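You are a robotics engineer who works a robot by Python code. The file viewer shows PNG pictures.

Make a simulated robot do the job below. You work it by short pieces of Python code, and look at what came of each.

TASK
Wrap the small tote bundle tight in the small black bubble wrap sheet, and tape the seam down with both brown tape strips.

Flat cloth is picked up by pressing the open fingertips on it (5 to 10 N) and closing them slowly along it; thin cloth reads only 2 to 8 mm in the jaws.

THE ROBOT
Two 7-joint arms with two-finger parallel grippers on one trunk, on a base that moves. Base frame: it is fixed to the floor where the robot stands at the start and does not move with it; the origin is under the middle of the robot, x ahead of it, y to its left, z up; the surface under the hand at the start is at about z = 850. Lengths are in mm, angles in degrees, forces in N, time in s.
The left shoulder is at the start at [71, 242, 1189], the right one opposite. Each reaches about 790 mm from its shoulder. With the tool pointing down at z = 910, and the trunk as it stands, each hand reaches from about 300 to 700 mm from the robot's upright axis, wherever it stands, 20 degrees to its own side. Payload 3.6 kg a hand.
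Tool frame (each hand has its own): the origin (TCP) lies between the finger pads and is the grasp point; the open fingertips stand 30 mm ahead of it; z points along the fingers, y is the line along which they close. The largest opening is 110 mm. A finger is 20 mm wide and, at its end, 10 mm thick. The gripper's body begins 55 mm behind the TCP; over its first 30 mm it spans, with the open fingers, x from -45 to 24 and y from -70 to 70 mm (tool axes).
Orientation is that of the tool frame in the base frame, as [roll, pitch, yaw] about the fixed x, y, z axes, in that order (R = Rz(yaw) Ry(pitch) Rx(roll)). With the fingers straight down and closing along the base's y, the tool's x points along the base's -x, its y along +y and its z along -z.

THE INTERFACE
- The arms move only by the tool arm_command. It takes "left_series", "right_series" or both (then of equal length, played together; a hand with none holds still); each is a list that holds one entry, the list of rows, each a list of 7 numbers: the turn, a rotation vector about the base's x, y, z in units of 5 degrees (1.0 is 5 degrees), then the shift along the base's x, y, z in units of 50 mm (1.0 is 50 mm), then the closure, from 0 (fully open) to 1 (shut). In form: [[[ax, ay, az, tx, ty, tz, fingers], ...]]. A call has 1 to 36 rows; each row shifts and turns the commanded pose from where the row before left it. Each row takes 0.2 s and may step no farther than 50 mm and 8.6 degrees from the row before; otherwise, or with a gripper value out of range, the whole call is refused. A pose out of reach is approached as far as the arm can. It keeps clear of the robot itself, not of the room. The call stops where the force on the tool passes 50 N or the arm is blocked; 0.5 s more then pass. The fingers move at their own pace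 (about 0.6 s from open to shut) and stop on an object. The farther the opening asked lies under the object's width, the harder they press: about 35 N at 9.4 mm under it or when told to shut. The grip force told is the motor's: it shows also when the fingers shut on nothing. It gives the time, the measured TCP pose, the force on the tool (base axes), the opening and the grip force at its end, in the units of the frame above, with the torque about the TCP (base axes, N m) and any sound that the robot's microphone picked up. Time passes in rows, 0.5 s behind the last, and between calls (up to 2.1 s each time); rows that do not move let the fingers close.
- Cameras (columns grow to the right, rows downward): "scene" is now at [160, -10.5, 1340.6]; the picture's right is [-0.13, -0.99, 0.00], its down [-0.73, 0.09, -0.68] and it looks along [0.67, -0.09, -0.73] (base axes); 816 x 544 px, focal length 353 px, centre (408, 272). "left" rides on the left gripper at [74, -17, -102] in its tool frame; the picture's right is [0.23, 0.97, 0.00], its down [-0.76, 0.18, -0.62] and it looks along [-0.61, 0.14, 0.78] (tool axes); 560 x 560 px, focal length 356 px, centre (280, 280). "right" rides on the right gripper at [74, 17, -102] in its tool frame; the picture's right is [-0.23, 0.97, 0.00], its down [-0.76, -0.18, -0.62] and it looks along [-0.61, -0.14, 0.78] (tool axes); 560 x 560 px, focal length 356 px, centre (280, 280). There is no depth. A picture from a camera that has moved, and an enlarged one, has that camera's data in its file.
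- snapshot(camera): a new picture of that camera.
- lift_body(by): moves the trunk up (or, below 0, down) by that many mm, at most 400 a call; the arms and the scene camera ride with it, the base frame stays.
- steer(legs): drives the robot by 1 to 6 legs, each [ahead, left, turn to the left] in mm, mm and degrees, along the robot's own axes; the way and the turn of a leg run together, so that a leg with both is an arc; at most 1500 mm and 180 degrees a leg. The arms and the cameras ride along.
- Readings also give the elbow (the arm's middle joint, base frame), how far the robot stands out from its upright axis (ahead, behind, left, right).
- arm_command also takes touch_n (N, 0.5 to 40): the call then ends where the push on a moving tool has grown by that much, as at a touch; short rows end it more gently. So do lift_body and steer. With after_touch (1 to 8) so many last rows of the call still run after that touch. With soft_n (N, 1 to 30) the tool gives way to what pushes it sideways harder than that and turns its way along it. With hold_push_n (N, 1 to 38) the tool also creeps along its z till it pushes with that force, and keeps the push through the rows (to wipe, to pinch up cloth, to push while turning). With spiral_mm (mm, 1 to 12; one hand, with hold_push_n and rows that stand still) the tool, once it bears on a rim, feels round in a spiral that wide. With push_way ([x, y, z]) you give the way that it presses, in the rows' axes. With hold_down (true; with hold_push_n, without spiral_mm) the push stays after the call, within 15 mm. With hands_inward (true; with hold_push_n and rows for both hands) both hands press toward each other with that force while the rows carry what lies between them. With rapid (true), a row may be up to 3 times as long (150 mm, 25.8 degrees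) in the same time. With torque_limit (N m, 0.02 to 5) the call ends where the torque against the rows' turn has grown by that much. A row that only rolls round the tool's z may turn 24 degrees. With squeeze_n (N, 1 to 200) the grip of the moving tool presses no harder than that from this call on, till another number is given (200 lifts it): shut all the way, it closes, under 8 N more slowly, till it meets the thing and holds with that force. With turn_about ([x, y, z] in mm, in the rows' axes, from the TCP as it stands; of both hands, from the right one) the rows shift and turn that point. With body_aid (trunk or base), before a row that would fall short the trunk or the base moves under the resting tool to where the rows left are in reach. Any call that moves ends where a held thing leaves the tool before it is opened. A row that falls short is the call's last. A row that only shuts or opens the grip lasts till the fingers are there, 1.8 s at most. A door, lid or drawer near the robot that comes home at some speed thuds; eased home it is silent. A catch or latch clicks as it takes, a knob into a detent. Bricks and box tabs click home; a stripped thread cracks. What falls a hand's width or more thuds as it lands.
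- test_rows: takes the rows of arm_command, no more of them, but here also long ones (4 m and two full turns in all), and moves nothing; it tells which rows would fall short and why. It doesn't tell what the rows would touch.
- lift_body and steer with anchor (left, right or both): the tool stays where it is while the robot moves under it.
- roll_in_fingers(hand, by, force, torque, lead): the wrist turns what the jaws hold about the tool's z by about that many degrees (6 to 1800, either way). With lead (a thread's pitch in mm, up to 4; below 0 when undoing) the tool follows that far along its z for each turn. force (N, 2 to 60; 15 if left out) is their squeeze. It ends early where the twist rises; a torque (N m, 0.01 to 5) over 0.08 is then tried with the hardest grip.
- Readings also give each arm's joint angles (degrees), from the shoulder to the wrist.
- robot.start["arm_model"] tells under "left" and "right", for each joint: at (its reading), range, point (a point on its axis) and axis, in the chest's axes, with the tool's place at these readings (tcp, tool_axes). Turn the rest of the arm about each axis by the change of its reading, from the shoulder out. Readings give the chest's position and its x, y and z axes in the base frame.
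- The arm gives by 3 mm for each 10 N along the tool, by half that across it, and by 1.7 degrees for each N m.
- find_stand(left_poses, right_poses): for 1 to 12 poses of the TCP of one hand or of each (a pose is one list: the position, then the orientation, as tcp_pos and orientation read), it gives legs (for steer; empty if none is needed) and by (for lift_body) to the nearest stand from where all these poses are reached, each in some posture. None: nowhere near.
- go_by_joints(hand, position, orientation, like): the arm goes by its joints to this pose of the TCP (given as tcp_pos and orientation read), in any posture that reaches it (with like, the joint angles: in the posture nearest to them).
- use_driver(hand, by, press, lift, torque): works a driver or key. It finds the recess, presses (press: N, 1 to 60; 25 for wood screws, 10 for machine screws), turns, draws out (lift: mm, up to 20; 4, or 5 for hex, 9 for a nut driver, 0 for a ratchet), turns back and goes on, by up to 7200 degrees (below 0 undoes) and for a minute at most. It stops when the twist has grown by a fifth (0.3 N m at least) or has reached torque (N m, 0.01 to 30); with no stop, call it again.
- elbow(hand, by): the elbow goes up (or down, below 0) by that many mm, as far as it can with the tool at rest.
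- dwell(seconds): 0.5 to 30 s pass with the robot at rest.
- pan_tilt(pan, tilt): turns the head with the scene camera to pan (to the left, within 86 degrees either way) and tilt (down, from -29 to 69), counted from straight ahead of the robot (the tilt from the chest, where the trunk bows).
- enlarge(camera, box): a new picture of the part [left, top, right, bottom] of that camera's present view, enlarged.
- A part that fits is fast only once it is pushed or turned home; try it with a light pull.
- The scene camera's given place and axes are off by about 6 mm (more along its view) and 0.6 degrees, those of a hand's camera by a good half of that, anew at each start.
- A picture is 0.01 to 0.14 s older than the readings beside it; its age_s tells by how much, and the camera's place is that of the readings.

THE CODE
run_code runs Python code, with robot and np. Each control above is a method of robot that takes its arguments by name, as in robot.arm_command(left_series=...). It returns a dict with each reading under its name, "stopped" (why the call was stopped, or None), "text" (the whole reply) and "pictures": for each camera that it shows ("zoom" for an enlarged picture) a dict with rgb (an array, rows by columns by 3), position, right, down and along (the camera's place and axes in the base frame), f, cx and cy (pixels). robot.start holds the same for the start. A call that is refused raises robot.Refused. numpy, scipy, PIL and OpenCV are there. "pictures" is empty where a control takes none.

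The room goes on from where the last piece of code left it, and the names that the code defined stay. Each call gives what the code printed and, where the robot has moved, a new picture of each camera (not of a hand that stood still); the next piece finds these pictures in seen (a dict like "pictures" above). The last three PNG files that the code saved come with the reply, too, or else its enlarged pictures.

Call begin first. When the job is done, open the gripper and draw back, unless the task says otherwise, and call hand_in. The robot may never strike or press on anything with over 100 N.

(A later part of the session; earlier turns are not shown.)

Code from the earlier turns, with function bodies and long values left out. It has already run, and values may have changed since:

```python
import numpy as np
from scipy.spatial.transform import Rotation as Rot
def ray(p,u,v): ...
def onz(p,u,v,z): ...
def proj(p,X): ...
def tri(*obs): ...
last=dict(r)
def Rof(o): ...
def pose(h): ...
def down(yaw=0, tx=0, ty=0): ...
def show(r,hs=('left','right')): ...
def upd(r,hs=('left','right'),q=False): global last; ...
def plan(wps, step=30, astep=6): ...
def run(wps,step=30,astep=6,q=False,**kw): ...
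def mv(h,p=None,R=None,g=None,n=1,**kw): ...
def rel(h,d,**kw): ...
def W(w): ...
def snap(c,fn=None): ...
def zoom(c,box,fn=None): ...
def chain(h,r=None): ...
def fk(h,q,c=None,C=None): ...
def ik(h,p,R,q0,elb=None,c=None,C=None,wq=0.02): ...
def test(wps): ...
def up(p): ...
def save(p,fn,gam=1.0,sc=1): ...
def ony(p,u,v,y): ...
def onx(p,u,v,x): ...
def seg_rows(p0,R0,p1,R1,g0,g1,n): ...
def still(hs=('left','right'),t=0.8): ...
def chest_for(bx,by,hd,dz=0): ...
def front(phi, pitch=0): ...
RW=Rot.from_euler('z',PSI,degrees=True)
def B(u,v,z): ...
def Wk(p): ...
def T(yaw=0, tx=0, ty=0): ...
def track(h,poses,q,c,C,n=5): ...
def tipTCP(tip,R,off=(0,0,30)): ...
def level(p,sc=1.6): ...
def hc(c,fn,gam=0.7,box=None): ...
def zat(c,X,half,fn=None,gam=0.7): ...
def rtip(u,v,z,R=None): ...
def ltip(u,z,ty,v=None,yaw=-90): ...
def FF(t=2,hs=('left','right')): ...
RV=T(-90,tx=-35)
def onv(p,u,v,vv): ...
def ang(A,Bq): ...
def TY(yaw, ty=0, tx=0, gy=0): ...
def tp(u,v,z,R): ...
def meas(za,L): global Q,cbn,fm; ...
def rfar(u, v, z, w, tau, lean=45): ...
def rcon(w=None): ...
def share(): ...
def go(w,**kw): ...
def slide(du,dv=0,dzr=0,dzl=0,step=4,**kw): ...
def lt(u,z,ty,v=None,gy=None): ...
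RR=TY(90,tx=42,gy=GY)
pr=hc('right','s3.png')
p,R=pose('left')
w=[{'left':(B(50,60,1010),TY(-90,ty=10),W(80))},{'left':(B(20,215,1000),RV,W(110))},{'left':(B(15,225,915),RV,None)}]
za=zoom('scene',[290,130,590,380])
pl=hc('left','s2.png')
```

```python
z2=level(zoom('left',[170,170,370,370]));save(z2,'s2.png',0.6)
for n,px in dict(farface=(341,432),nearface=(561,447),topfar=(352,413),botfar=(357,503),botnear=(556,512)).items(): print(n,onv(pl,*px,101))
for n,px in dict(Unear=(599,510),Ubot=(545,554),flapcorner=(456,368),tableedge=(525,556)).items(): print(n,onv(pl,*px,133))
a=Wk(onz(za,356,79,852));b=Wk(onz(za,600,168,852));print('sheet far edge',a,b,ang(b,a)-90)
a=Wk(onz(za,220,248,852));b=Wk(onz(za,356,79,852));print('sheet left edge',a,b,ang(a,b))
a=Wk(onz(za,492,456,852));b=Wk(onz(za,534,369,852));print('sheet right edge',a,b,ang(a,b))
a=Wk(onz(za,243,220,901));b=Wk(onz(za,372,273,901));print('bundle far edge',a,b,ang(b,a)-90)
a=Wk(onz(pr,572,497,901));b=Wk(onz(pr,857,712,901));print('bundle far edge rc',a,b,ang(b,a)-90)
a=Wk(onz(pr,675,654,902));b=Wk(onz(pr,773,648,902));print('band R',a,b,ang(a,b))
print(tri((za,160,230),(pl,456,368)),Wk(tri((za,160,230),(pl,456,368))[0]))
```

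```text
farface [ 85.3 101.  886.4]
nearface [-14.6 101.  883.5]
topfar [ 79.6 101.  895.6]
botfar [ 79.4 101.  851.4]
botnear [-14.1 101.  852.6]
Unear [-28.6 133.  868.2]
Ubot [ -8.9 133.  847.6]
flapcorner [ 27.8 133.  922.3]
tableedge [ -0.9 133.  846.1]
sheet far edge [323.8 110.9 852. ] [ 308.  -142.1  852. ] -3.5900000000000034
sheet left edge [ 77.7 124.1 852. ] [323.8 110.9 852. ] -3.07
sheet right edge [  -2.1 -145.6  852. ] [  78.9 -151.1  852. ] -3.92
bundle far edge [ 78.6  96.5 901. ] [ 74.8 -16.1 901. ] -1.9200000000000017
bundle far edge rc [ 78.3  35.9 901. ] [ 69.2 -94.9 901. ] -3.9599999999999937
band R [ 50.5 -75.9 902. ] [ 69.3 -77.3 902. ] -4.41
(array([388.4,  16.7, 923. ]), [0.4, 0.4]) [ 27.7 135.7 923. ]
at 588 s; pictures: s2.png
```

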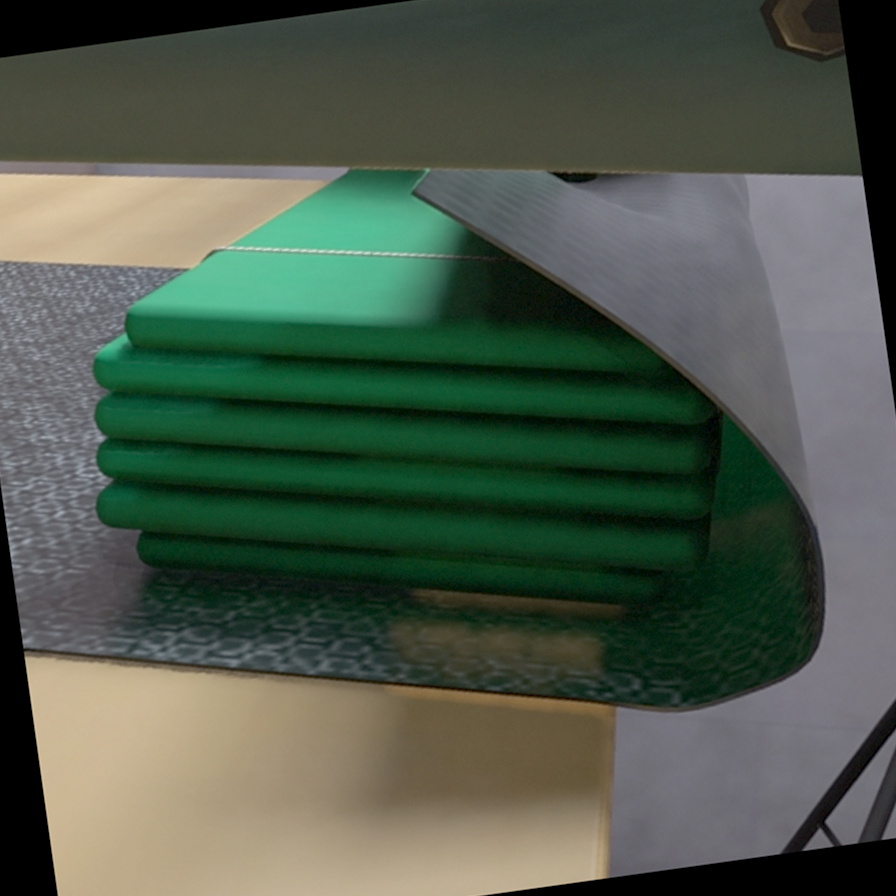

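```python
cC=np.array(last['chest position']);CC=np.array(last['chest axes'])
def P_(u,v,z,yaw,ty,gy=0):
    R=TY(yaw,ty=ty,gy=gy);return (tipTCP(B(u,v,z),R),R)
def path(y0,ys):
    L=[P_(-45,-6,877,y0,-90,-3),P_(-3,-6,877,y0,-90,-3),P_(15,-6,905,y0,-60,-3),P_(50,-8,925,y0,-30,-3),P_(85,-10,928,y0,0,-3)]
    for y in ys: L.append(P_(85,-10,930,y,0))
    y1=ys[-1]
    L+=[P_(45,-8,925,y1,-30),P_(10,-8,905,y1,-60),P_(-8,-8,880,y1,-90),P_(-45,-8,880,y1,-90)]
    return L
q0=np.array([25.7, 42.7, -83.5, 122.9, -29.8, -73.5, 19.4])
for name,y0,ys,qq in [('A -90..+90',-90,[-45,0,45,90],q0),('B -90..-270',-90,[-135,-180,-225,-270],q0)]:
    print(name)
    for (q,e,ep,ea,m) in track('left',path(y0,ys),qq,cC,CC,n=4): print('  ',q.round(0),e.round(0),ep,ea,round(m))
```

```text
A -90..+90
   [ 24.  41. -90. 116. -57. -78.  39.] [-17. 118. 979.] 0.0 0.0 28
   [ 28.  38. -88. 112. -54. -74.  37.] [  8. 112. 976.] 0.0 0.0 32
   [ 40.  39. -81. 131.   8. -86.   6.] [  56.  133. 1006.] 0.0 0.0 13
   [  58.   28.  -70.  120.   70. -111.    4.] [ 154.  112. 1049.] 0.0 0.0 24
   [  74.   13.  -71.   85.  110. -125.   -1.] [ 233.   59. 1108.] 0.0 0.0 36
   [  78.   14.  -77.   85.  111. -118.   45.] [ 237.   66. 1128.] 0.0 0.0 37
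   [  82.   15.  -83.   85.  112. -112.   88.] [ 240.   71. 1147.] 0.0 0.0 38
   [  86.   15.  -88.   85.  114. -106.  131.] [ 243.   74. 1166.] 0.0 0.0 38
   [  95.   15. -101.   85.  118.  -94.  171.] [ 249.   72. 1207.] 0.0 0.0 1
   [ 130.    4. -146.  110.  100.  -28.  171.] [ 233.   17. 1372.] 24.3 14.5 1
   [ 21.  32. -63. 132.   4. -85. 171.] [  6.  83. 956.] 0.0 0.0 1
   [-23.   1. -21. 115. -90.  -2. 171.] [-145. -131.  937.] 5.1 3.0 1
   [-29.   3. -21. 121. -90.  -2. 171.] [-179. -129.  953.] 8.3 4.7 1
B -90..-270
   [ 24.  41. -90. 116. -57. -78.  39.] [-17. 118. 979.] 0.0 0.0 28
   [ 28.  38. -88. 112. -54. -74.  37.] [  8. 112. 976.] 0.0 0.0 32
   [ 40.  39. -81. 131.   8. -86.   6.] [  56.  133. 1006.] 0.0 0.0 13
   [  58.   28.  -70.  120.   70. -111.    4.] [ 154.  112. 1049.] 0.0 0.0 24
   [  74.   13.  -71.   85.  110. -125.   -1.] [ 233.   59. 1108.] 0.0 0.0 36
   [  70.   12.  -66.   85.  109. -131.  -41.] [ 230.   51. 1093.] 0.0 0.0 33
   [  66.   10.  -60.   85.  109. -138.  -83.] [ 226.   39. 1076.] 0.0 0.0 26
   [  62.    7.  -54.   85.  109. -147. -125.] [ 222.   24. 1058.] 0.0 0.0 17
   [  58.    3.  -47.   85.  111. -158. -165.] [ 218.    5. 1041.] 0.0 0.0 6
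   [  64.   29.  -77.  121.   71. -109. -169.] [ 165.  121. 1073.] 0.0 0.0 3
   [  50.   37.  -93.  132.   12.  -95. -159.] [  91.  138. 1028.] 0.0 0.0 12
   [  42.   35. -106.  113.  -39.  -95. -133.] [ 63. 118. 994.] 0.0 0.0 31
   [  38.   37. -108.  116.  -42.  -98. -133.] [ 41. 122. 991.] 0.0 0.0 28
at 588 s; pictures: none, as the robot has not moved
```

```python
def Lw(pr_,g=None): return {'left':(pr_[0],pr_[1],g)}
appr=[{'left':(B(-40,230,1000),TY(-90,ty=-20,tx=-15),W(75))},Lw(P_(-70,60,930,-90,-70,-3)),Lw(P_(-60,0,877,-90,-90,-3))]
roll=[Lw(x) for x in [P_(-3,0,877,-90,-90,-3),P_(15,0,905,-90,-60,-3),P_(50,-2,925,-90,-30,-3),P_(85,-4,928,-90,0,-3),P_(85,-4,930,-180,0),P_(85,-4,930,-270,0,2),P_(45,-8,925,-270,-30,2),P_(10,-8,905,-270,-60,2),P_(-8,-8,880,-270,-90,2),P_(-55,-8,880,-270,-90,2)]]
print(len(plan(appr+roll,200,30)['left']))
print(test(appr+roll))
print(robot.test_rows(left_series=[plan(appr+roll,200,30)['left']])['text'])
```

```text
18
left hand would fall short: row 3, 4, 8 (row 3: joint 4 at its end (1 is at the shoulder); short by 83.0 mm and 22.0 degrees; another posture of the arm reaches the last pose; with body_aid the robot looks for a place from which the rows are in reach)
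False
left hand would fall short: row 3, 4, 8 (row 3: joint 4 at its end (1 is at the shoulder); short by 83.0 mm and 22.0 degrees; another posture of the arm reaches the last pose; with body_aid the robot looks for a place from which the rows are in reach)
at 588 s; pictures: scene
```

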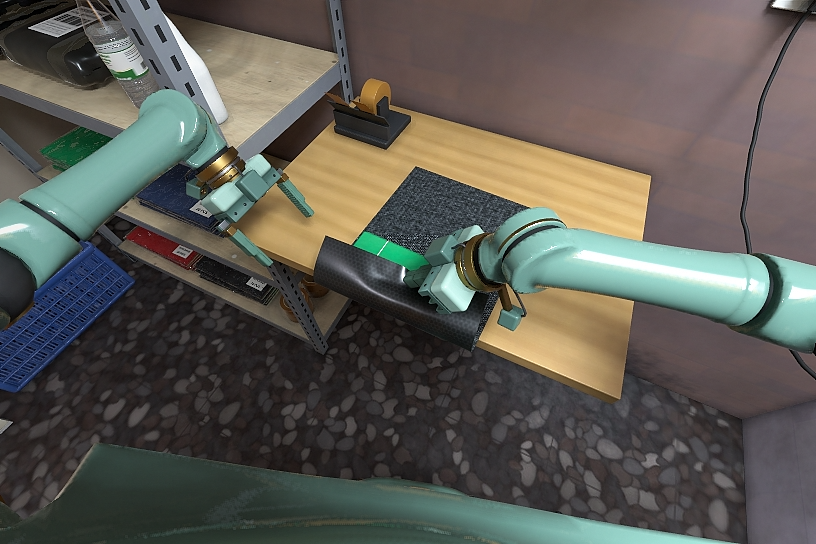

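```python
def PX(u,v,z,yaw,ty,tx=0,gy=0):
    R=TY(yaw,ty=ty,tx=tx,gy=gy);return (tipTCP(B(u,v,z),R),R)
appr=[Lw(PX(-70,205,900,-90,-10,-20),W(76)),Lw(PX(-70,195,872,-90,-50,-5)),Lw(PX(-65,170,865,-90,-90,0,-3)),Lw(PX(-58,0,877,-90,-90,0,-3))]
def tst(w,step=100,astep=15):
    rows=plan(w,step,astep);r=robot.test_rows(**{h+'_series':[rows[h]] for h in rows});print(len(list(rows.values())[0]),r['text'])
    k=0;
    for i in range(len(w)): print(i,len(list(plan(w[:i+1],step,astep).values())[0]),end='; ')
    print()
tst(appr)
tst(appr+roll,150,20)
```

```text
10 every row is in reach
0 2; 1 5; 2 8; 3 10; 
33 every row is in reach
0 1; 1 4; 2 7; 3 9; 4 10; 5 12; 6 14; 7 16; 8 21; 9 26; 10 28; 11 30; 12 32; 13 33;
at 588 s; pictures: scene
```

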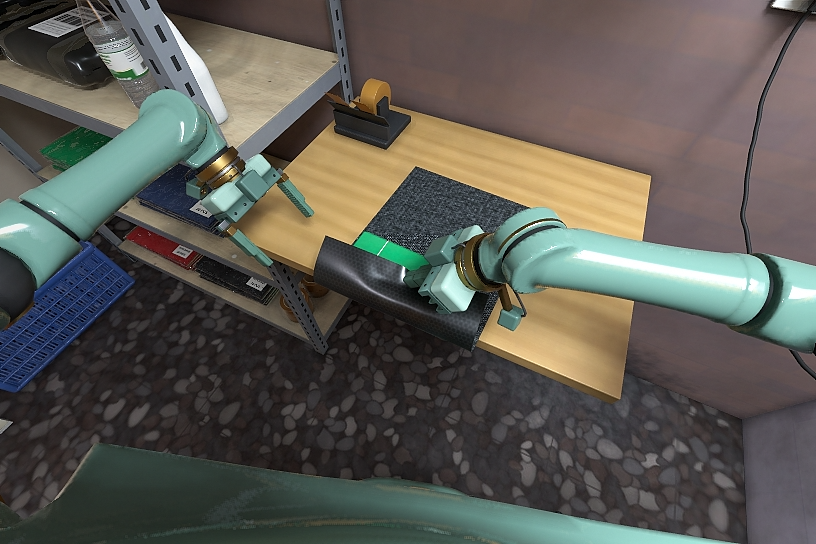

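```python
go(appr,step=20,astep=5)
FF(1);print(last['left_joint angles'],rcon())
za=zoom('scene',[290,130,590,380]);save(za,'s1.png',0.7)
pl=hc('left','s2.png')
```

```text
t 595.2 stopped None
  left pos [278.3, -123.3, 876.7] ori [90.0, 0.2, 89.4] F [0.9, -0.7, 0.5] w 75.9 gf 0.0 elb [-188.9, -146.6, 963.2]
  left tip [-57.6  -1.3 875.9] F [ 0.8  0.4 -0.4] w 75.9 gf 0.0 |  right tip [ 16.7 -17.3 906.2] F [2.2 0.6 7.4] w 0.0 gf 26.9 |
[-32.6, 0.6, -15.1, 116.8, -43.3, 15.4, -64.2] (array([ 24.4, -24.9, 900.9]), array([  8.4, -24.3, 900.9]))
at 596 s; pictures: scene, left, s1.png, s2.png
```

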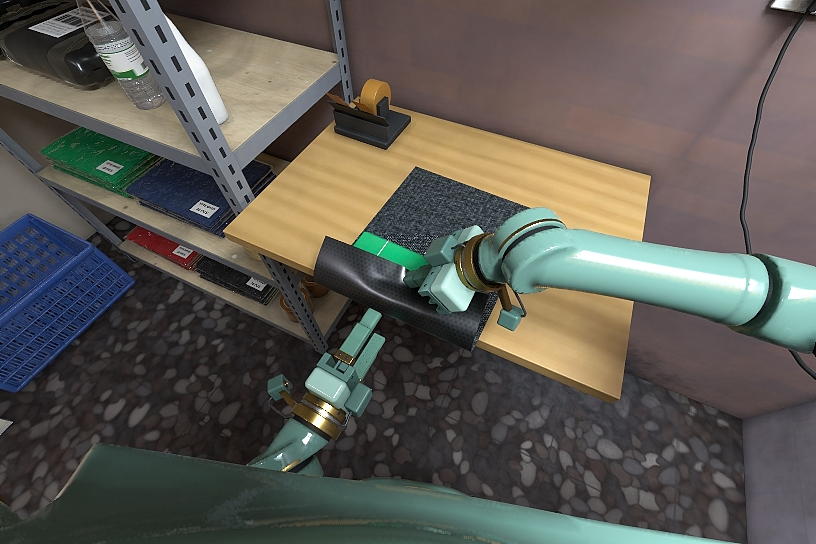

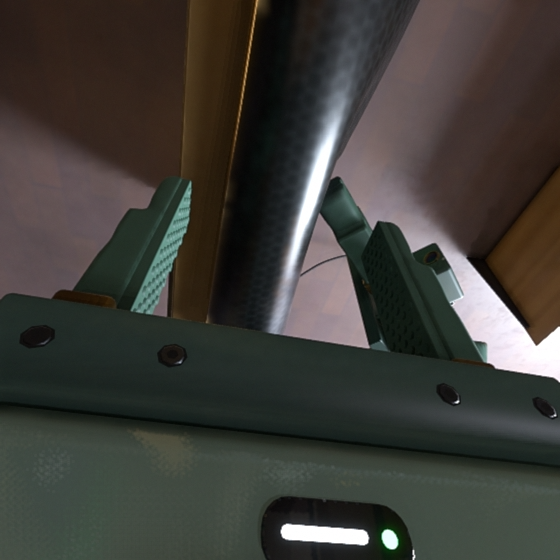

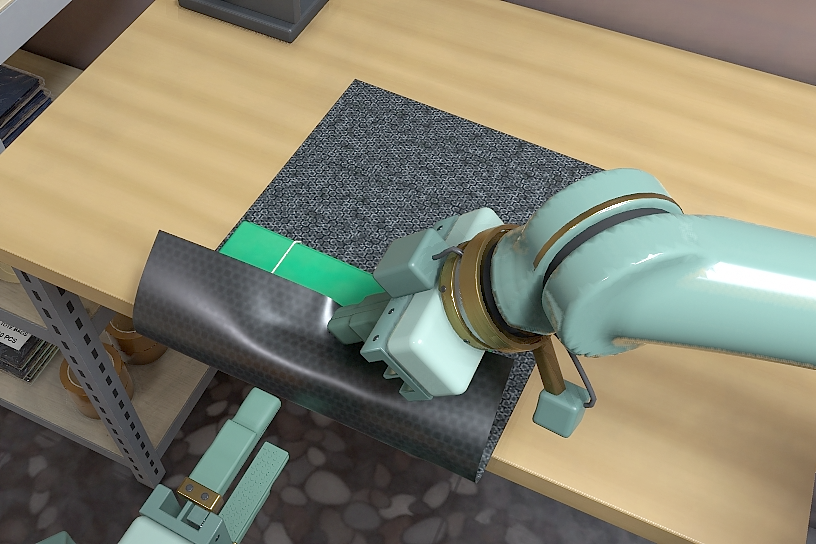

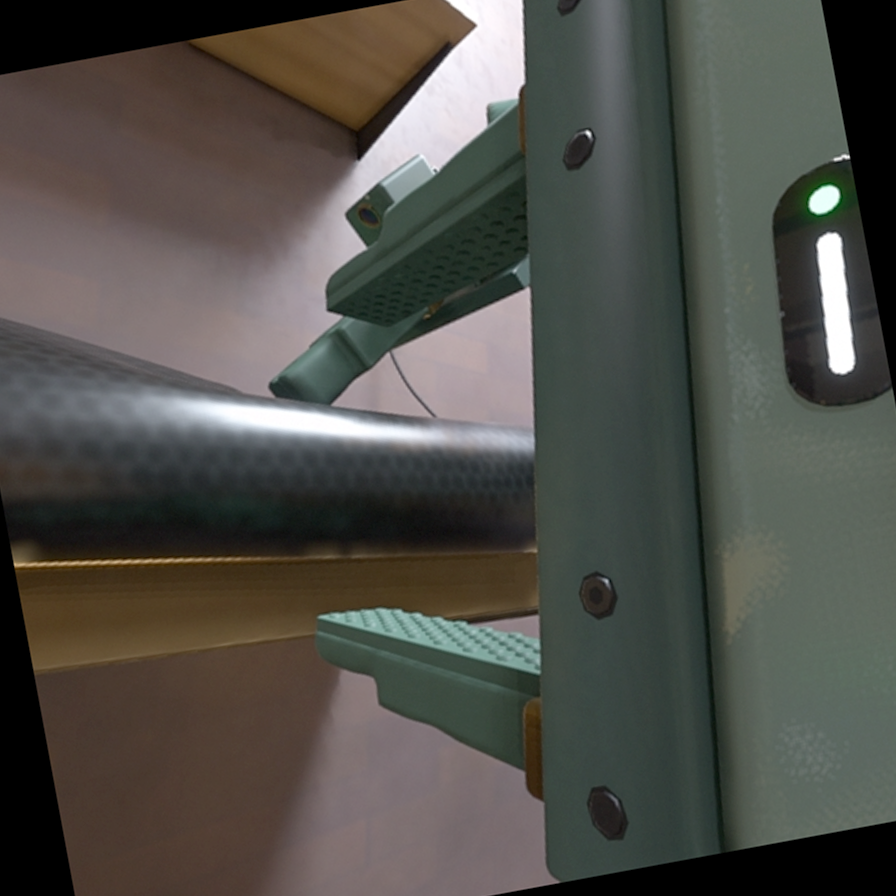

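```python
tst(roll,100,15)
q1=np.array(last['left_joint angles']);p,R=pose('left')
cC=np.array(last['chest position']);CC=np.array(last['chest axes'])
q2,P,e,a=ik('left',p,R,[24,41,-90,116,-57,-78,39]);print(q2,P[3],e,a)
for k in np.linspace(0,1,6):
    P,Tm=fk('left',q1+(q2-q1)*k);print(Wk(P[-1]+30*Tm[:,2]),P[3].round())
# self-motion
q=q1.copy()
for k in np.linspace(0,1,9):
    q,P,e,a=ik('left',p,R,q1+(q2-q1)*k,wq=0.05);print(q.round(),P[3].round(),e,a)
```

```text
26 left hand would fall short: row 6 (row 6: the arm would meet the robot's body; short by 19.0 mm and 12.0 degrees; another posture of the arm reaches the last pose; with body_aid the robot looks for a place from which the rows are in reach)
0 1; 1 3; 2 5; 3 7; 4 13; 5 19; 6 21; 7 23; 8 25; 9 26; 
[ 22.6  42.6 -91.1 116.3 -58.9 -79.   40.1] [-25.6 122.7 981.6] 0.0 0.0
[-59.8   0.2 877.4] [-189. -143.  962.]
[-25.8 -62.3 880.1] [-154.  -89.  936.]
[-19.4 -95.8 874. ] [-116.  -34.  925.]
[-26.7 -92.9 864.2] [-79.  22. 930.]
[-39.5 -57.5 861.7] [-48.  74. 949.]
[-57.6  -1.3 875.9] [-26. 123. 982.]
[-32.   0. -15. 116. -43.  15. -64.] [-187. -145.  961.] 0.0 0.0
[-32.  -1. -15. 116. -47.  16. -62.] [-186. -149.  962.] 0.0 0.0
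[-33.  -1. -14. 116. -50.  17. -60.] [-186. -152.  962.] 0.0 0.0
[-12.  32. -48. 116. -88. -41.  28.] [-141.   36.  954.] 0.1 0.0
[ -8.  35. -54. 116. -83. -47.  29.] [-127.   54.  957.] 0.1 0.0
[ -2.  38. -62. 116. -77. -54.  31.] [-106.   75.  961.] 0.0 0.0
[  6.  41. -71. 116. -71. -63.  33.] [-81.  95. 967.] 0.0 0.0
[ 14.  42. -81. 116. -65. -71.  36.] [-54. 111. 974.] 0.0 0.0
[ 23.  43. -91. 116. -59. -79.  40.] [-26. 123. 982.] 0.0 0.0
at 596 s; pictures: scene
```

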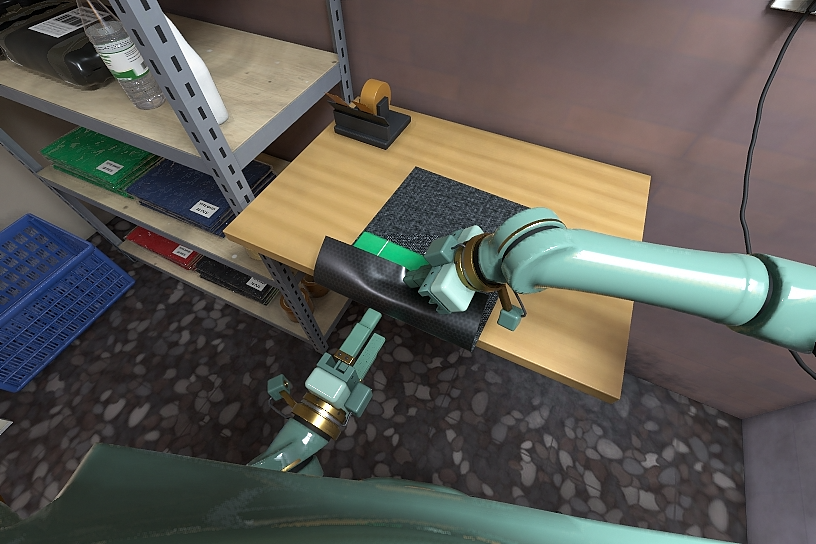

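```python
go([Lw(PX(-105,40,865,-90,-90,0,-3))],step=15)
q1=np.array(last['left_joint angles']);p,R=pose('left');print(q1)
cC=np.array(last['chest position']);CC=np.array(last['chest axes'])
pt,Rt=PX(-100,30,870,-90,-90,0,-3)
q2,P,e,a=ik('left',pt,Rt,[28,41,-95,116,-55,-80,39]);print(q2,P[3],e,a)
for k in np.linspace(0,1,9):
    P,Tm=fk('left',q1+(q2-q1)*k);print(Wk(P[-1]+30*Tm[:,2]+55*Tm[:,1]),Wk(P[-1]+30*Tm[:,2]-55*Tm[:,1]),P[3].round())
```

```text
t 597.5 stopped None
  left pos [229.5, -81.2, 863.7] ori [90.2, -0.3, 89.1] F [0.1, 0.4, 0.3] w 75.9 gf 0.1 elb [-217.8, -126.6, 982.1]
[-38.8   4.9  -7.4 117.5 -41.5  24.6 -65.1]
[ 22.8  49.8 -97.4 118.2 -62.  -85.   48.2] [ -44.8  147.5 1005.8] 0.0 0.0
[-106.8   42.3  920. ] [-107.   43.  810.] [-223. -126.  983.]
[-66.8  -4.1 916.3] [-75.5 -11.7 806.9] [-199.  -91.  961.]
[-44.1 -43.2 911.5] [-61.8 -53.2 803.4] [-172.  -55.  946.]
[-35.5 -68.6 904.4] [-60.3 -77.3 797.6] [-146.  -18.  939.]
[-36.8 -76.9 896.9] [-65.4 -82.7 790.9] [-119.   18.  939.]
[-44.8 -67.9 892.5] [-72.8 -70.9 786.1] [-95.  53. 946.]
[-57.9 -44.1 894.4] [-80.7 -45.1 786.8] [-73.  87. 960.]
[-75.9  -9.8 905.1] [-89.2  -9.8 795.9] [-56. 119. 980.]
[-100.   30.  925.] [-100.   30.  815.] [ -45.  148. 1006.]
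at 598 s; pictures: scene, left
```

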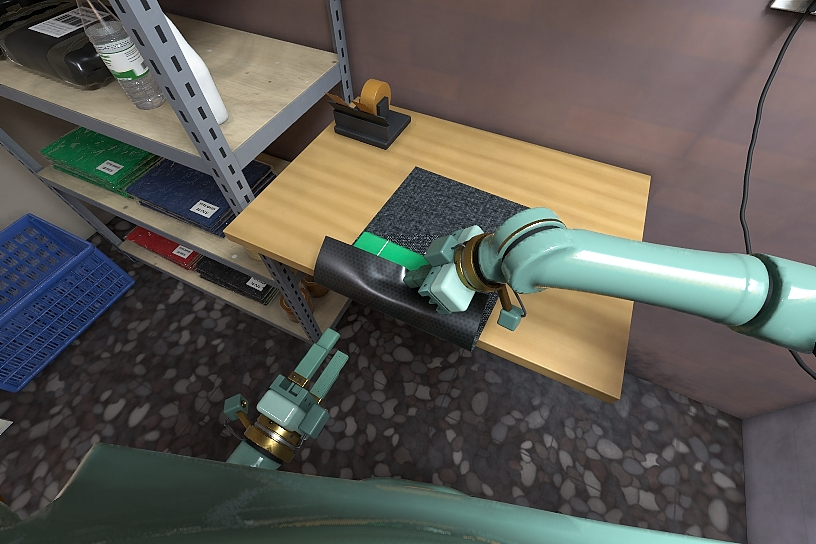

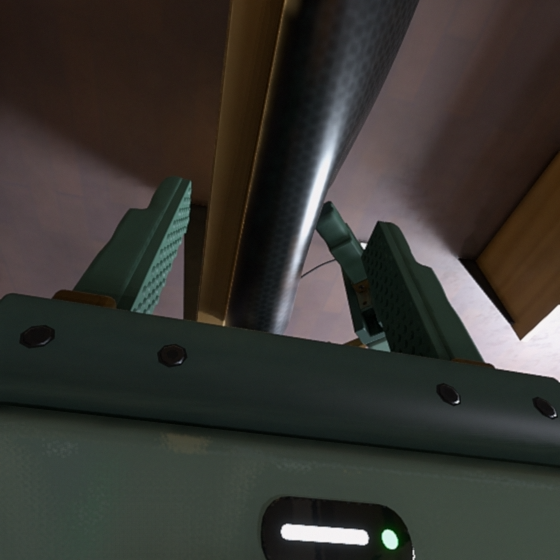

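```python
qm=(q1+q2)/2
P,Tm=fk('left',qm);Rm=Rot.from_matrix(Tm);pm=P[-1]+RW.apply([-55,45,10])
qm2,P,e,a=ik('left',pm,Rm,qm);print(qm2,P[3],e,a,Wk(pm))
for qa,qb in ((q1,qm2),(qm2,q2)):
  for k in np.linspace(0,1,5):
    P,Tm=fk('left',qa+(qb-qa)*k);print(Wk(P[-1]+30*Tm[:,2]+55*Tm[:,1]),Wk(P[-1]+30*Tm[:,2]-55*Tm[:,1]),P[3].round(),P[5].round())
```

```text
[-19.3  37.7 -45.9 125.7 -64.8 -26.6   3.7] [-173.9   52.8  979.2] 0.0 0.0 [-134.2  -27.   861. ]
[-106.8   42.3  920. ] [-107.   43.  810.] [-223. -126.  983.] [ 38. -78. 865.]
[-83.6   2.5 914.2] [-94.5  -1.8 804.9] [-214.  -80.  971.] [ 61. -90. 879.]
[-76.2 -24.4 908. ] [-96.8 -29.5 800.1] [-202.  -35.  966.] [  70. -102.  891.]
[-80.  -35.7 904.5] [-106.9  -40.5  797.9] [-188.   10.  969.] [  67. -109.  900.]
[-91.8 -31.9 906.9] [-120.4  -37.7  800.9] [-174.   53.  979.] [  54. -110.  906.]
[-91.8 -31.9 906.9] [-120.4  -37.7  800.9] [-174.   53.  979.] [  54. -110.  906.]
[-84.3 -32.3 905.1] [-110.7  -39.7  798.5] [-137.   77.  974.] [  59. -122.  900.]
[-83.8 -21.4 906. ] [-105.   -28.2  798.3] [-103.  101.  977.] [  58. -124.  892.]
[-89.2   0.2 912. ] [-101.5   -3.9  802.8] [-71. 125. 988.] [  53. -114.  881.]
[-100.   30.  925.] [-100.   30.  815.] [ -45.  148. 1006.] [ 45. -92. 870.]
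at 598 s; pictures: none, as the robot has not moved
```

```python
def gj(h,p,R,like):
    r=robot.go_by_joints(hand=h,position=[float(x) for x in p],orientation=[float(x) for x in R.as_euler('xyz',degrees=True)],like=[float(x) for x in like])
    upd(r,(h,));print(r[h+'_joint angles'])
    if r['stopped']: raise RuntimeError(r['stopped'])
gj('left',pm,Rm,qm2)
gj('left',pt,Rt,q2)
go([Lw(PX(-55,0,877,-90,-90,0,-3))],step=15)
print(last['left_joint angles'])
tst(roll,100,15);FF(0.6)
```

```text
t 599.2 stopped None
  left pos [232.1, -152.2, 861.2] ori [103.8, 6.7, 78.1] F [-0.2, -0.1, -0.4] w 75.9 gf 0.1 elb [-174.9, 44.1, 978.1]
[-21.0, 37.0, -43.8, 126.1, -64.8, -24.3, 1.7]
t 601.2 stopped None
  left pos [235.4, -92.9, 870.0] ori [90.2, 0.1, 89.3] F [0.0, 0.1, 0.0] w 75.9 gf 0.1 elb [-39.2, 150.6, 1007.4]
[24.7, 50.1, -99.7, 118.8, -60.6, -86.5, 49.0]
t 602.4 stopped None
  left pos [279.8, -123.5, 877.3] ori [89.7, 0.0, 89.5] F [0.3, 1.0, -0.1] w 75.9 gf 0.1 elb [-4.2, 127.0, 985.9]
[28.3, 42.5, -97.5, 117.0, -54.6, -84.5, 42.2]
26 every row is in reach
0 1; 1 3; 2 5; 3 7; 4 13; 5 19; 6 21; 7 23; 8 25; 9 26; 
  left tip [-56.6  -1.4 877.6] F [-0.3  0.5 -0.2] w 75.9 gf 0.0 |  right tip [ 16.7 -17.2 906.3] F [1.  1.  8.6] w 0.0 gf 27.4 |
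at 603 s; pictures: scene, left
```

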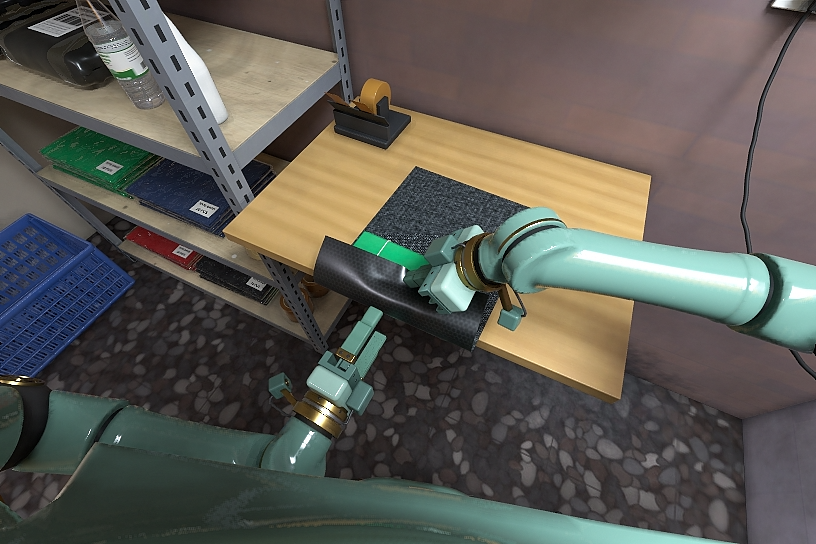

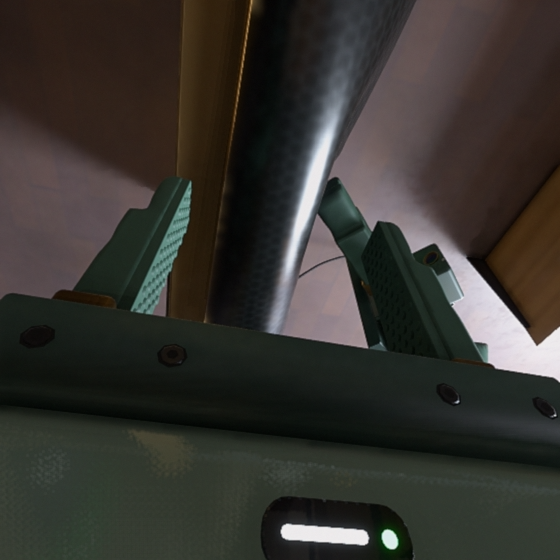

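```python
go([Lw(PX(-14,0,876.5,-90,-90,0,-3))],step=8,q=True)
p,R=PX(4,-1,876.5,-90,-90,0,-3)
r=mv('left',p,R,None,step=1.5,touch_n=2.5)
FF(1);print(last['left_mean force'],last['right_mean force'])
za=zoom('scene',[290,130,590,380]);save(za,'s1.png',0.7)
pl=hc('left','s2.png');pr=hc('right','s3.png')
```

```text
t 606.7 stopped stopped in row 9 (left hand): the force on the tool changed by as much as was asked; the commanded pose now lies on the row's line, as far along as the tool got
  left pos [333.2, -121.2, 877.2] ori [90.4, -0.3, 89.3] F [-0.7, 1.2, 1.7] w 75.8 gf 0.0 elb [24.6, 121.2, 983.6]
  left tip [ -3.2  -1.4 876.9] F [-1.1  0.2  0.4] w 75.8 gf 0.1 |  right tip [ 16.6 -17.2 906.3] F [0.4 0.4 8.5] w 0.0 gf 27.7 |
[-0.89, 0.44, 0.65] [0.91, 0.37, 7.92]
at 608 s; pictures: scene, left, s1.png, s2.png, s3.png
```

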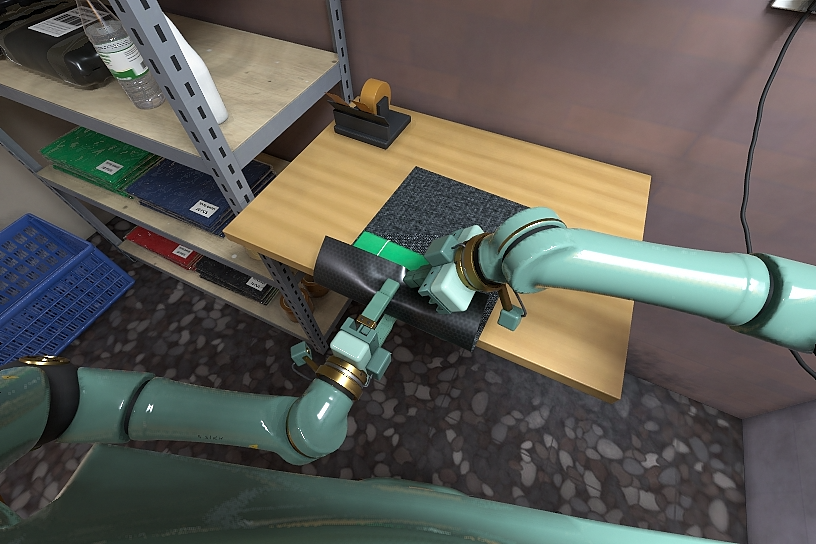

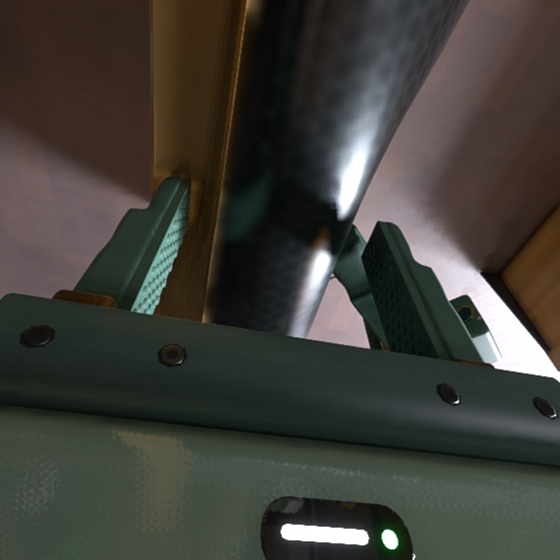

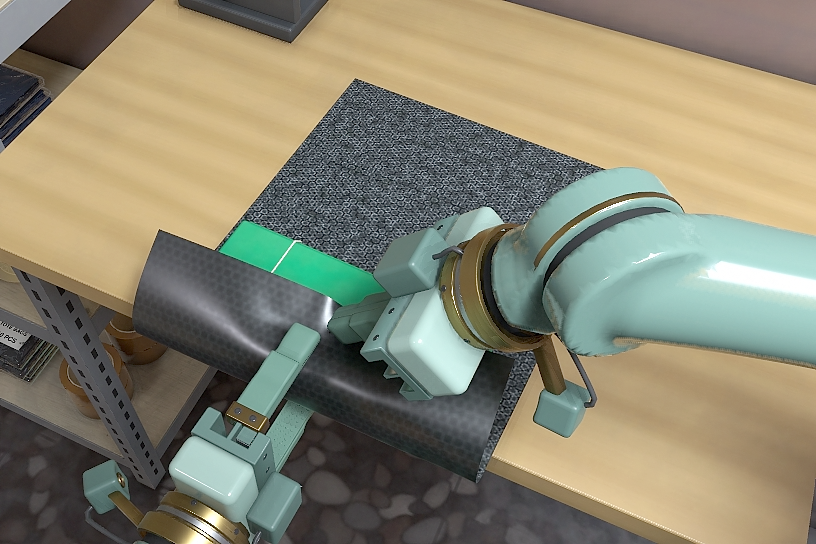

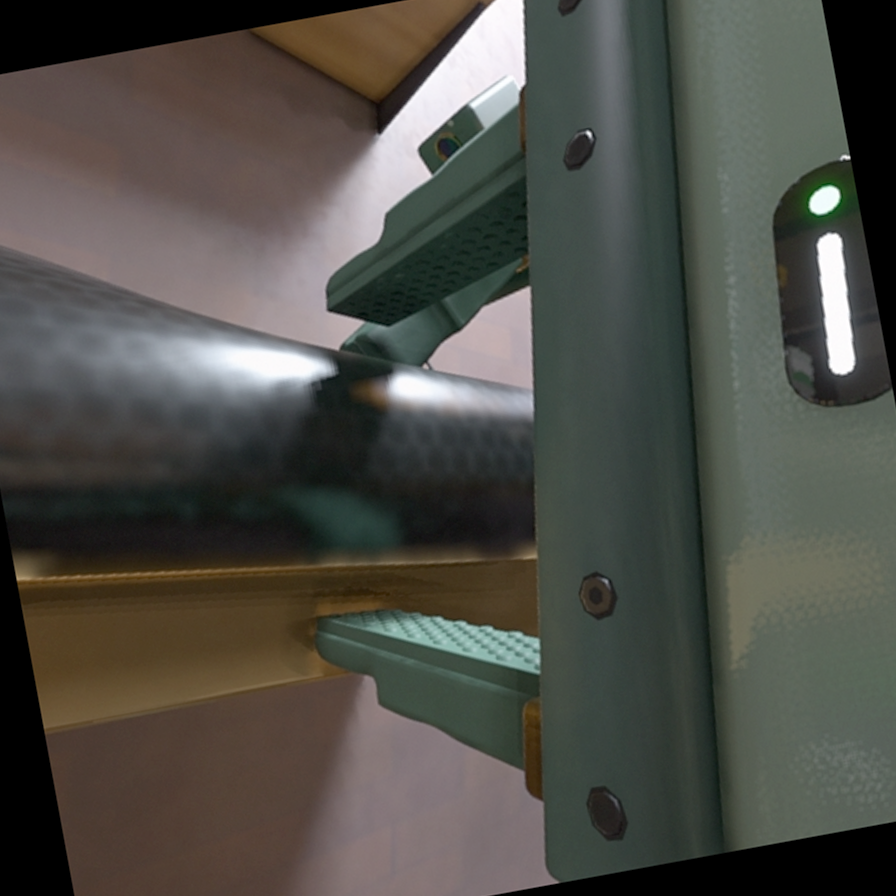

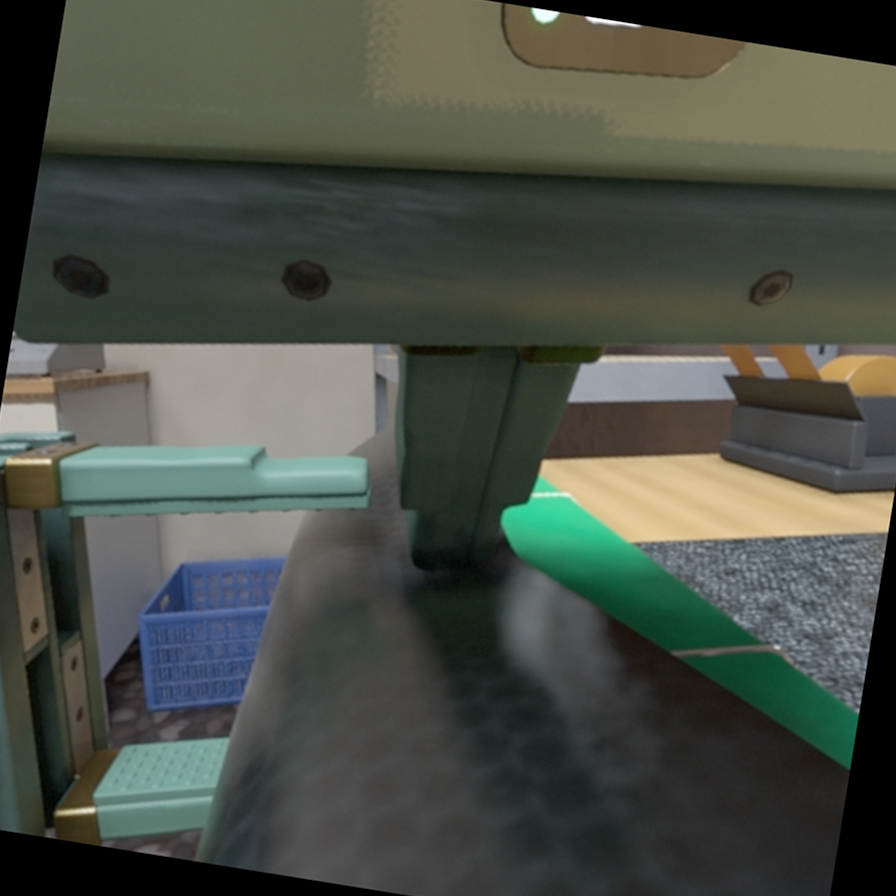

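```python
p,R=PX(-4,-1,876.3,-90,-90,0,-3)
go([{'left':(p,R,None),'n':2},{'left':(p,R,W(62)),'n':3}],q=True)
r=mv('left',p,R,1.0,n=1,squeeze_n=8,q=True)
FF(1.5);print(last['left_mean force'],last['right_mean force'])
za=zoom('scene',[290,130,590,380]);save(za,'s1.png',0.7)
pl=hc('left','s2.png');pr=hc('right','s3.png')
```

```text
left tip [ -4.   -1.4 875.7] F [ 0.3 -0.6 -0.2] w 52.0 gf 6.9 |  right tip [ 16.7 -17.2 906.3] F [0.2 0.2 7.8] w 0.0 gf 26.8 |
[0.03, 0.0, 0.08] [0.64, -0.24, 8.13]
at 611 s; pictures: scene, left, s1.png, s2.png, s3.png
```

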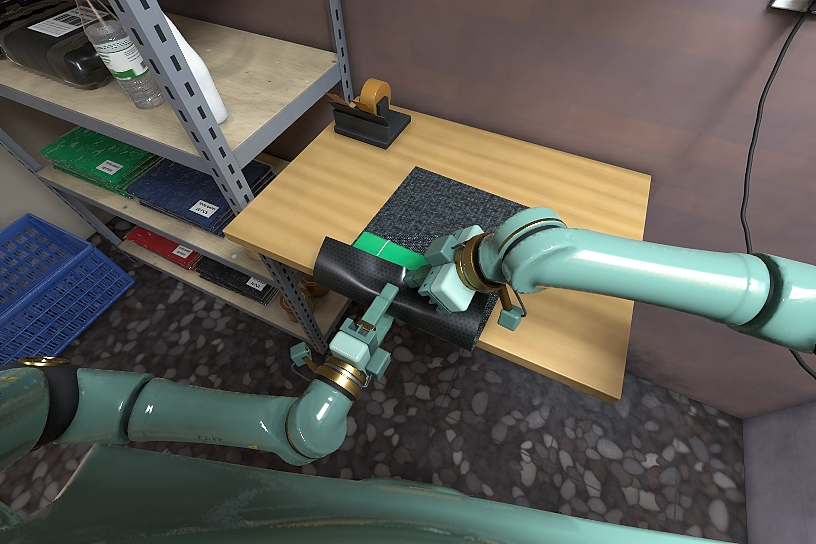

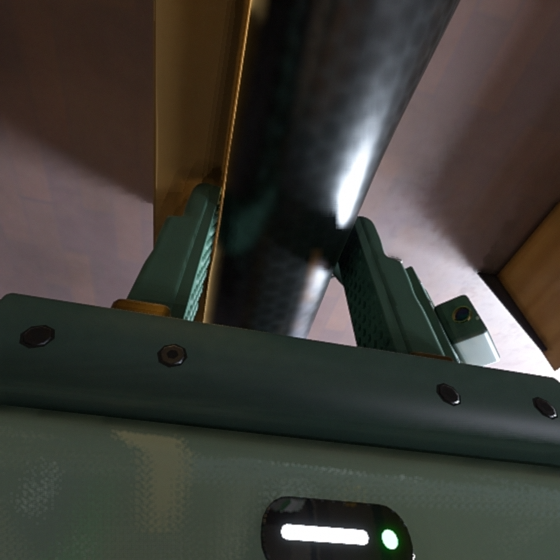

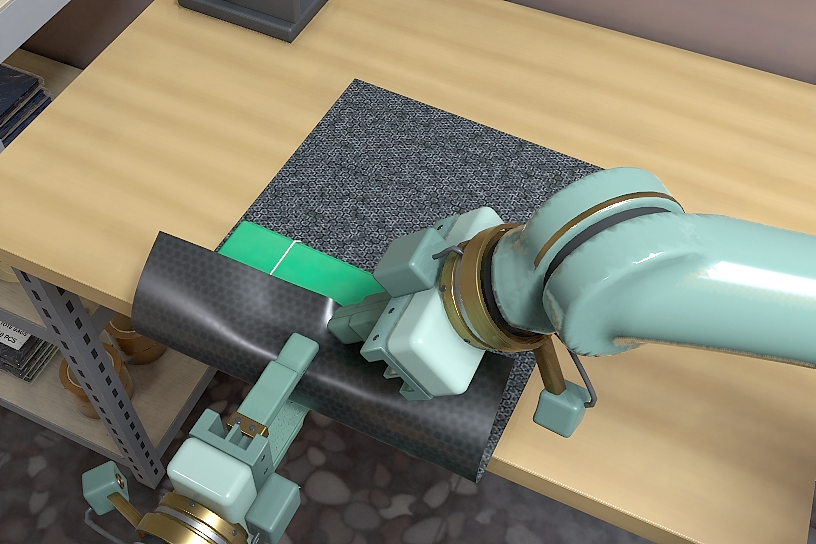

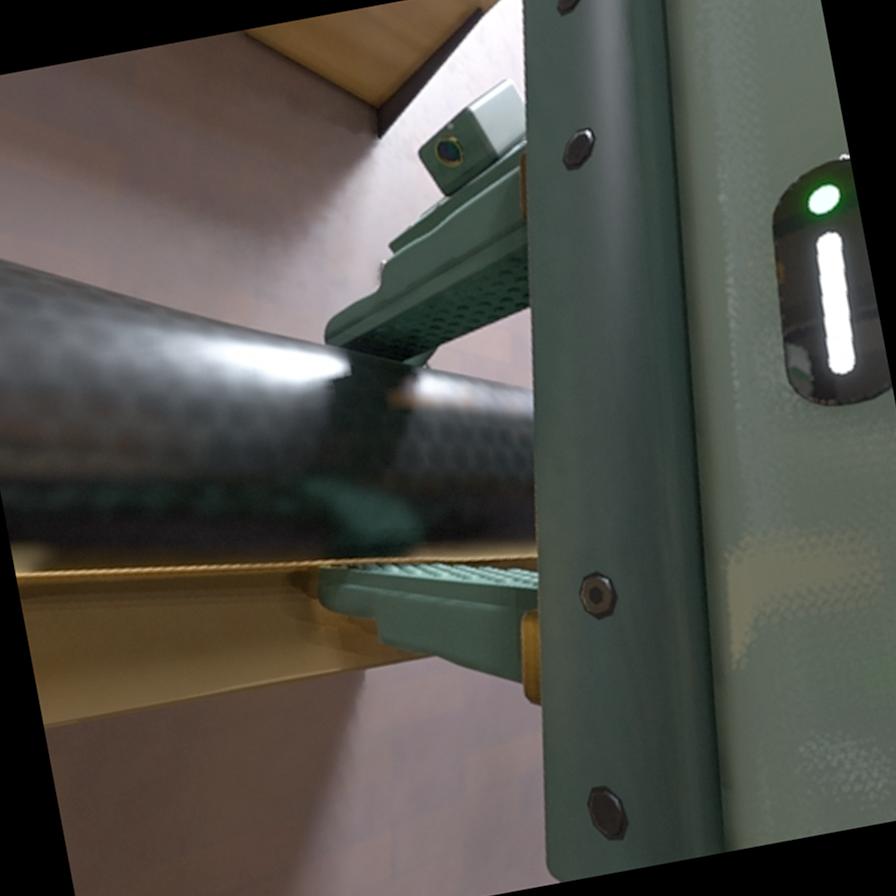

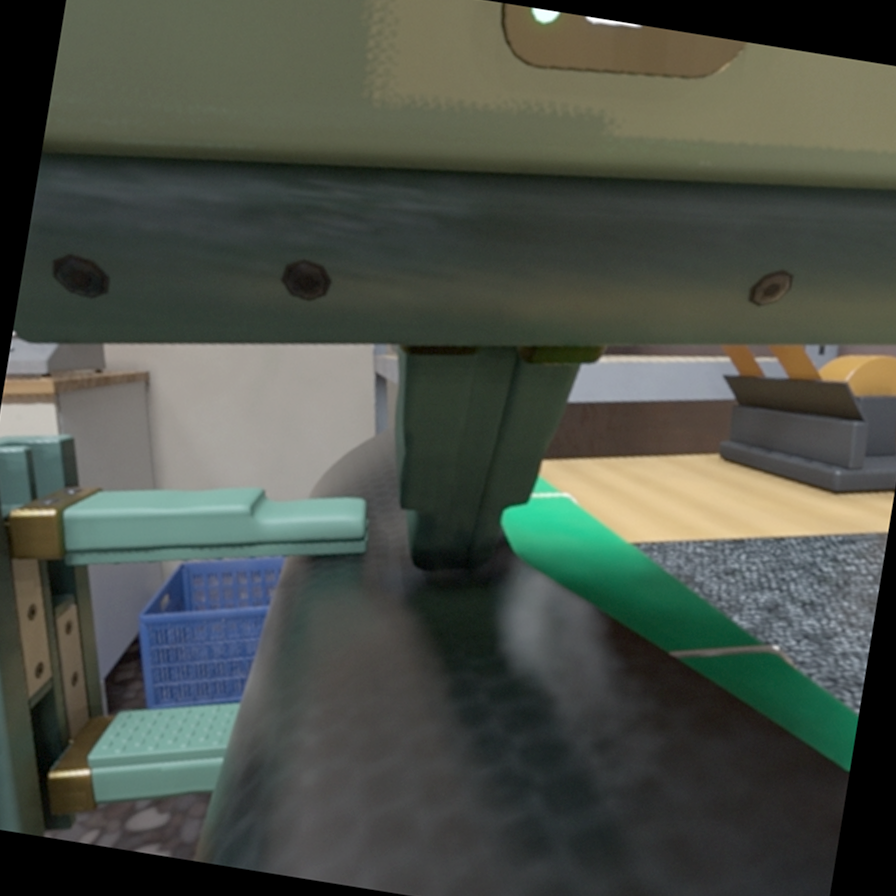

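```python
for px in [(503,530),(560,580),(675,654)]: print([Wk(onz(pr,*px,z)) for z in (904,910)])
go([{'right':(rtip(17,-25,912),RR,None),'step':3},{'right':(rtip(21,-35,914),RR,None),'step':4}],q=True)
FF(1)
r=mv('right',rtip(21,-35,899),RR,None,step=1.5,touch_n=3,q=True)
FF(1);print(last['left_mean force'],last['right_mean force'],rcon())
za=zoom('scene',[290,130,590,380]);save(za,'s1.png',0.7)
pr=hc('right','s3.png')
```

```text
[array([ 38.6,  -6.9, 904. ]), array([ 33.3, -24.9, 910. ])]
[array([ 41. , -44.8, 904. ]), array([ 35.4, -58.4, 910. ])]
[array([ 48.3, -79. , 904. ]), array([ 41.9, -88.5, 910. ])]
  left tip [ -4.3  -0.7 876.6] F [ 0.2  0.3 -0.5] w 52.0 gf 7.0 |  right tip [ 19.5 -26.8 918.2] F [-0.  -0.2 -0.4] w 0.0 gf 26.9 |
t 616.4 stopped stopped in row 9 (right hand): the force on the tool changed by as much as was asked; the commanded pose now lies on the row's line, as far along as the tool got
  right pos [387.6, -166.8, 930.4] ori [180.0, 41.9, -90.1] F [0.5, 0.0, 2.5] w 0.0 gf 27.2 elb [422.0, -580.4, 1093.9]
  left tip [ -4.4  -0.7 876.4] F [-0.7 -0.2 -0.3] w 52.0 gf 6.5 |  right tip [ 20.1 -27.5 908. ] F [0.4 0.4 2.4] w 0.0 gf 27.5 |
[-0.31, -0.04, -0.03] [-0.03, 0.19, 1.95] (array([ 27.8, -35.2, 902.7]), array([ 11.8, -34.5, 902.7]))
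at 617 s; pictures: scene, right, s1.png, s3.png
```

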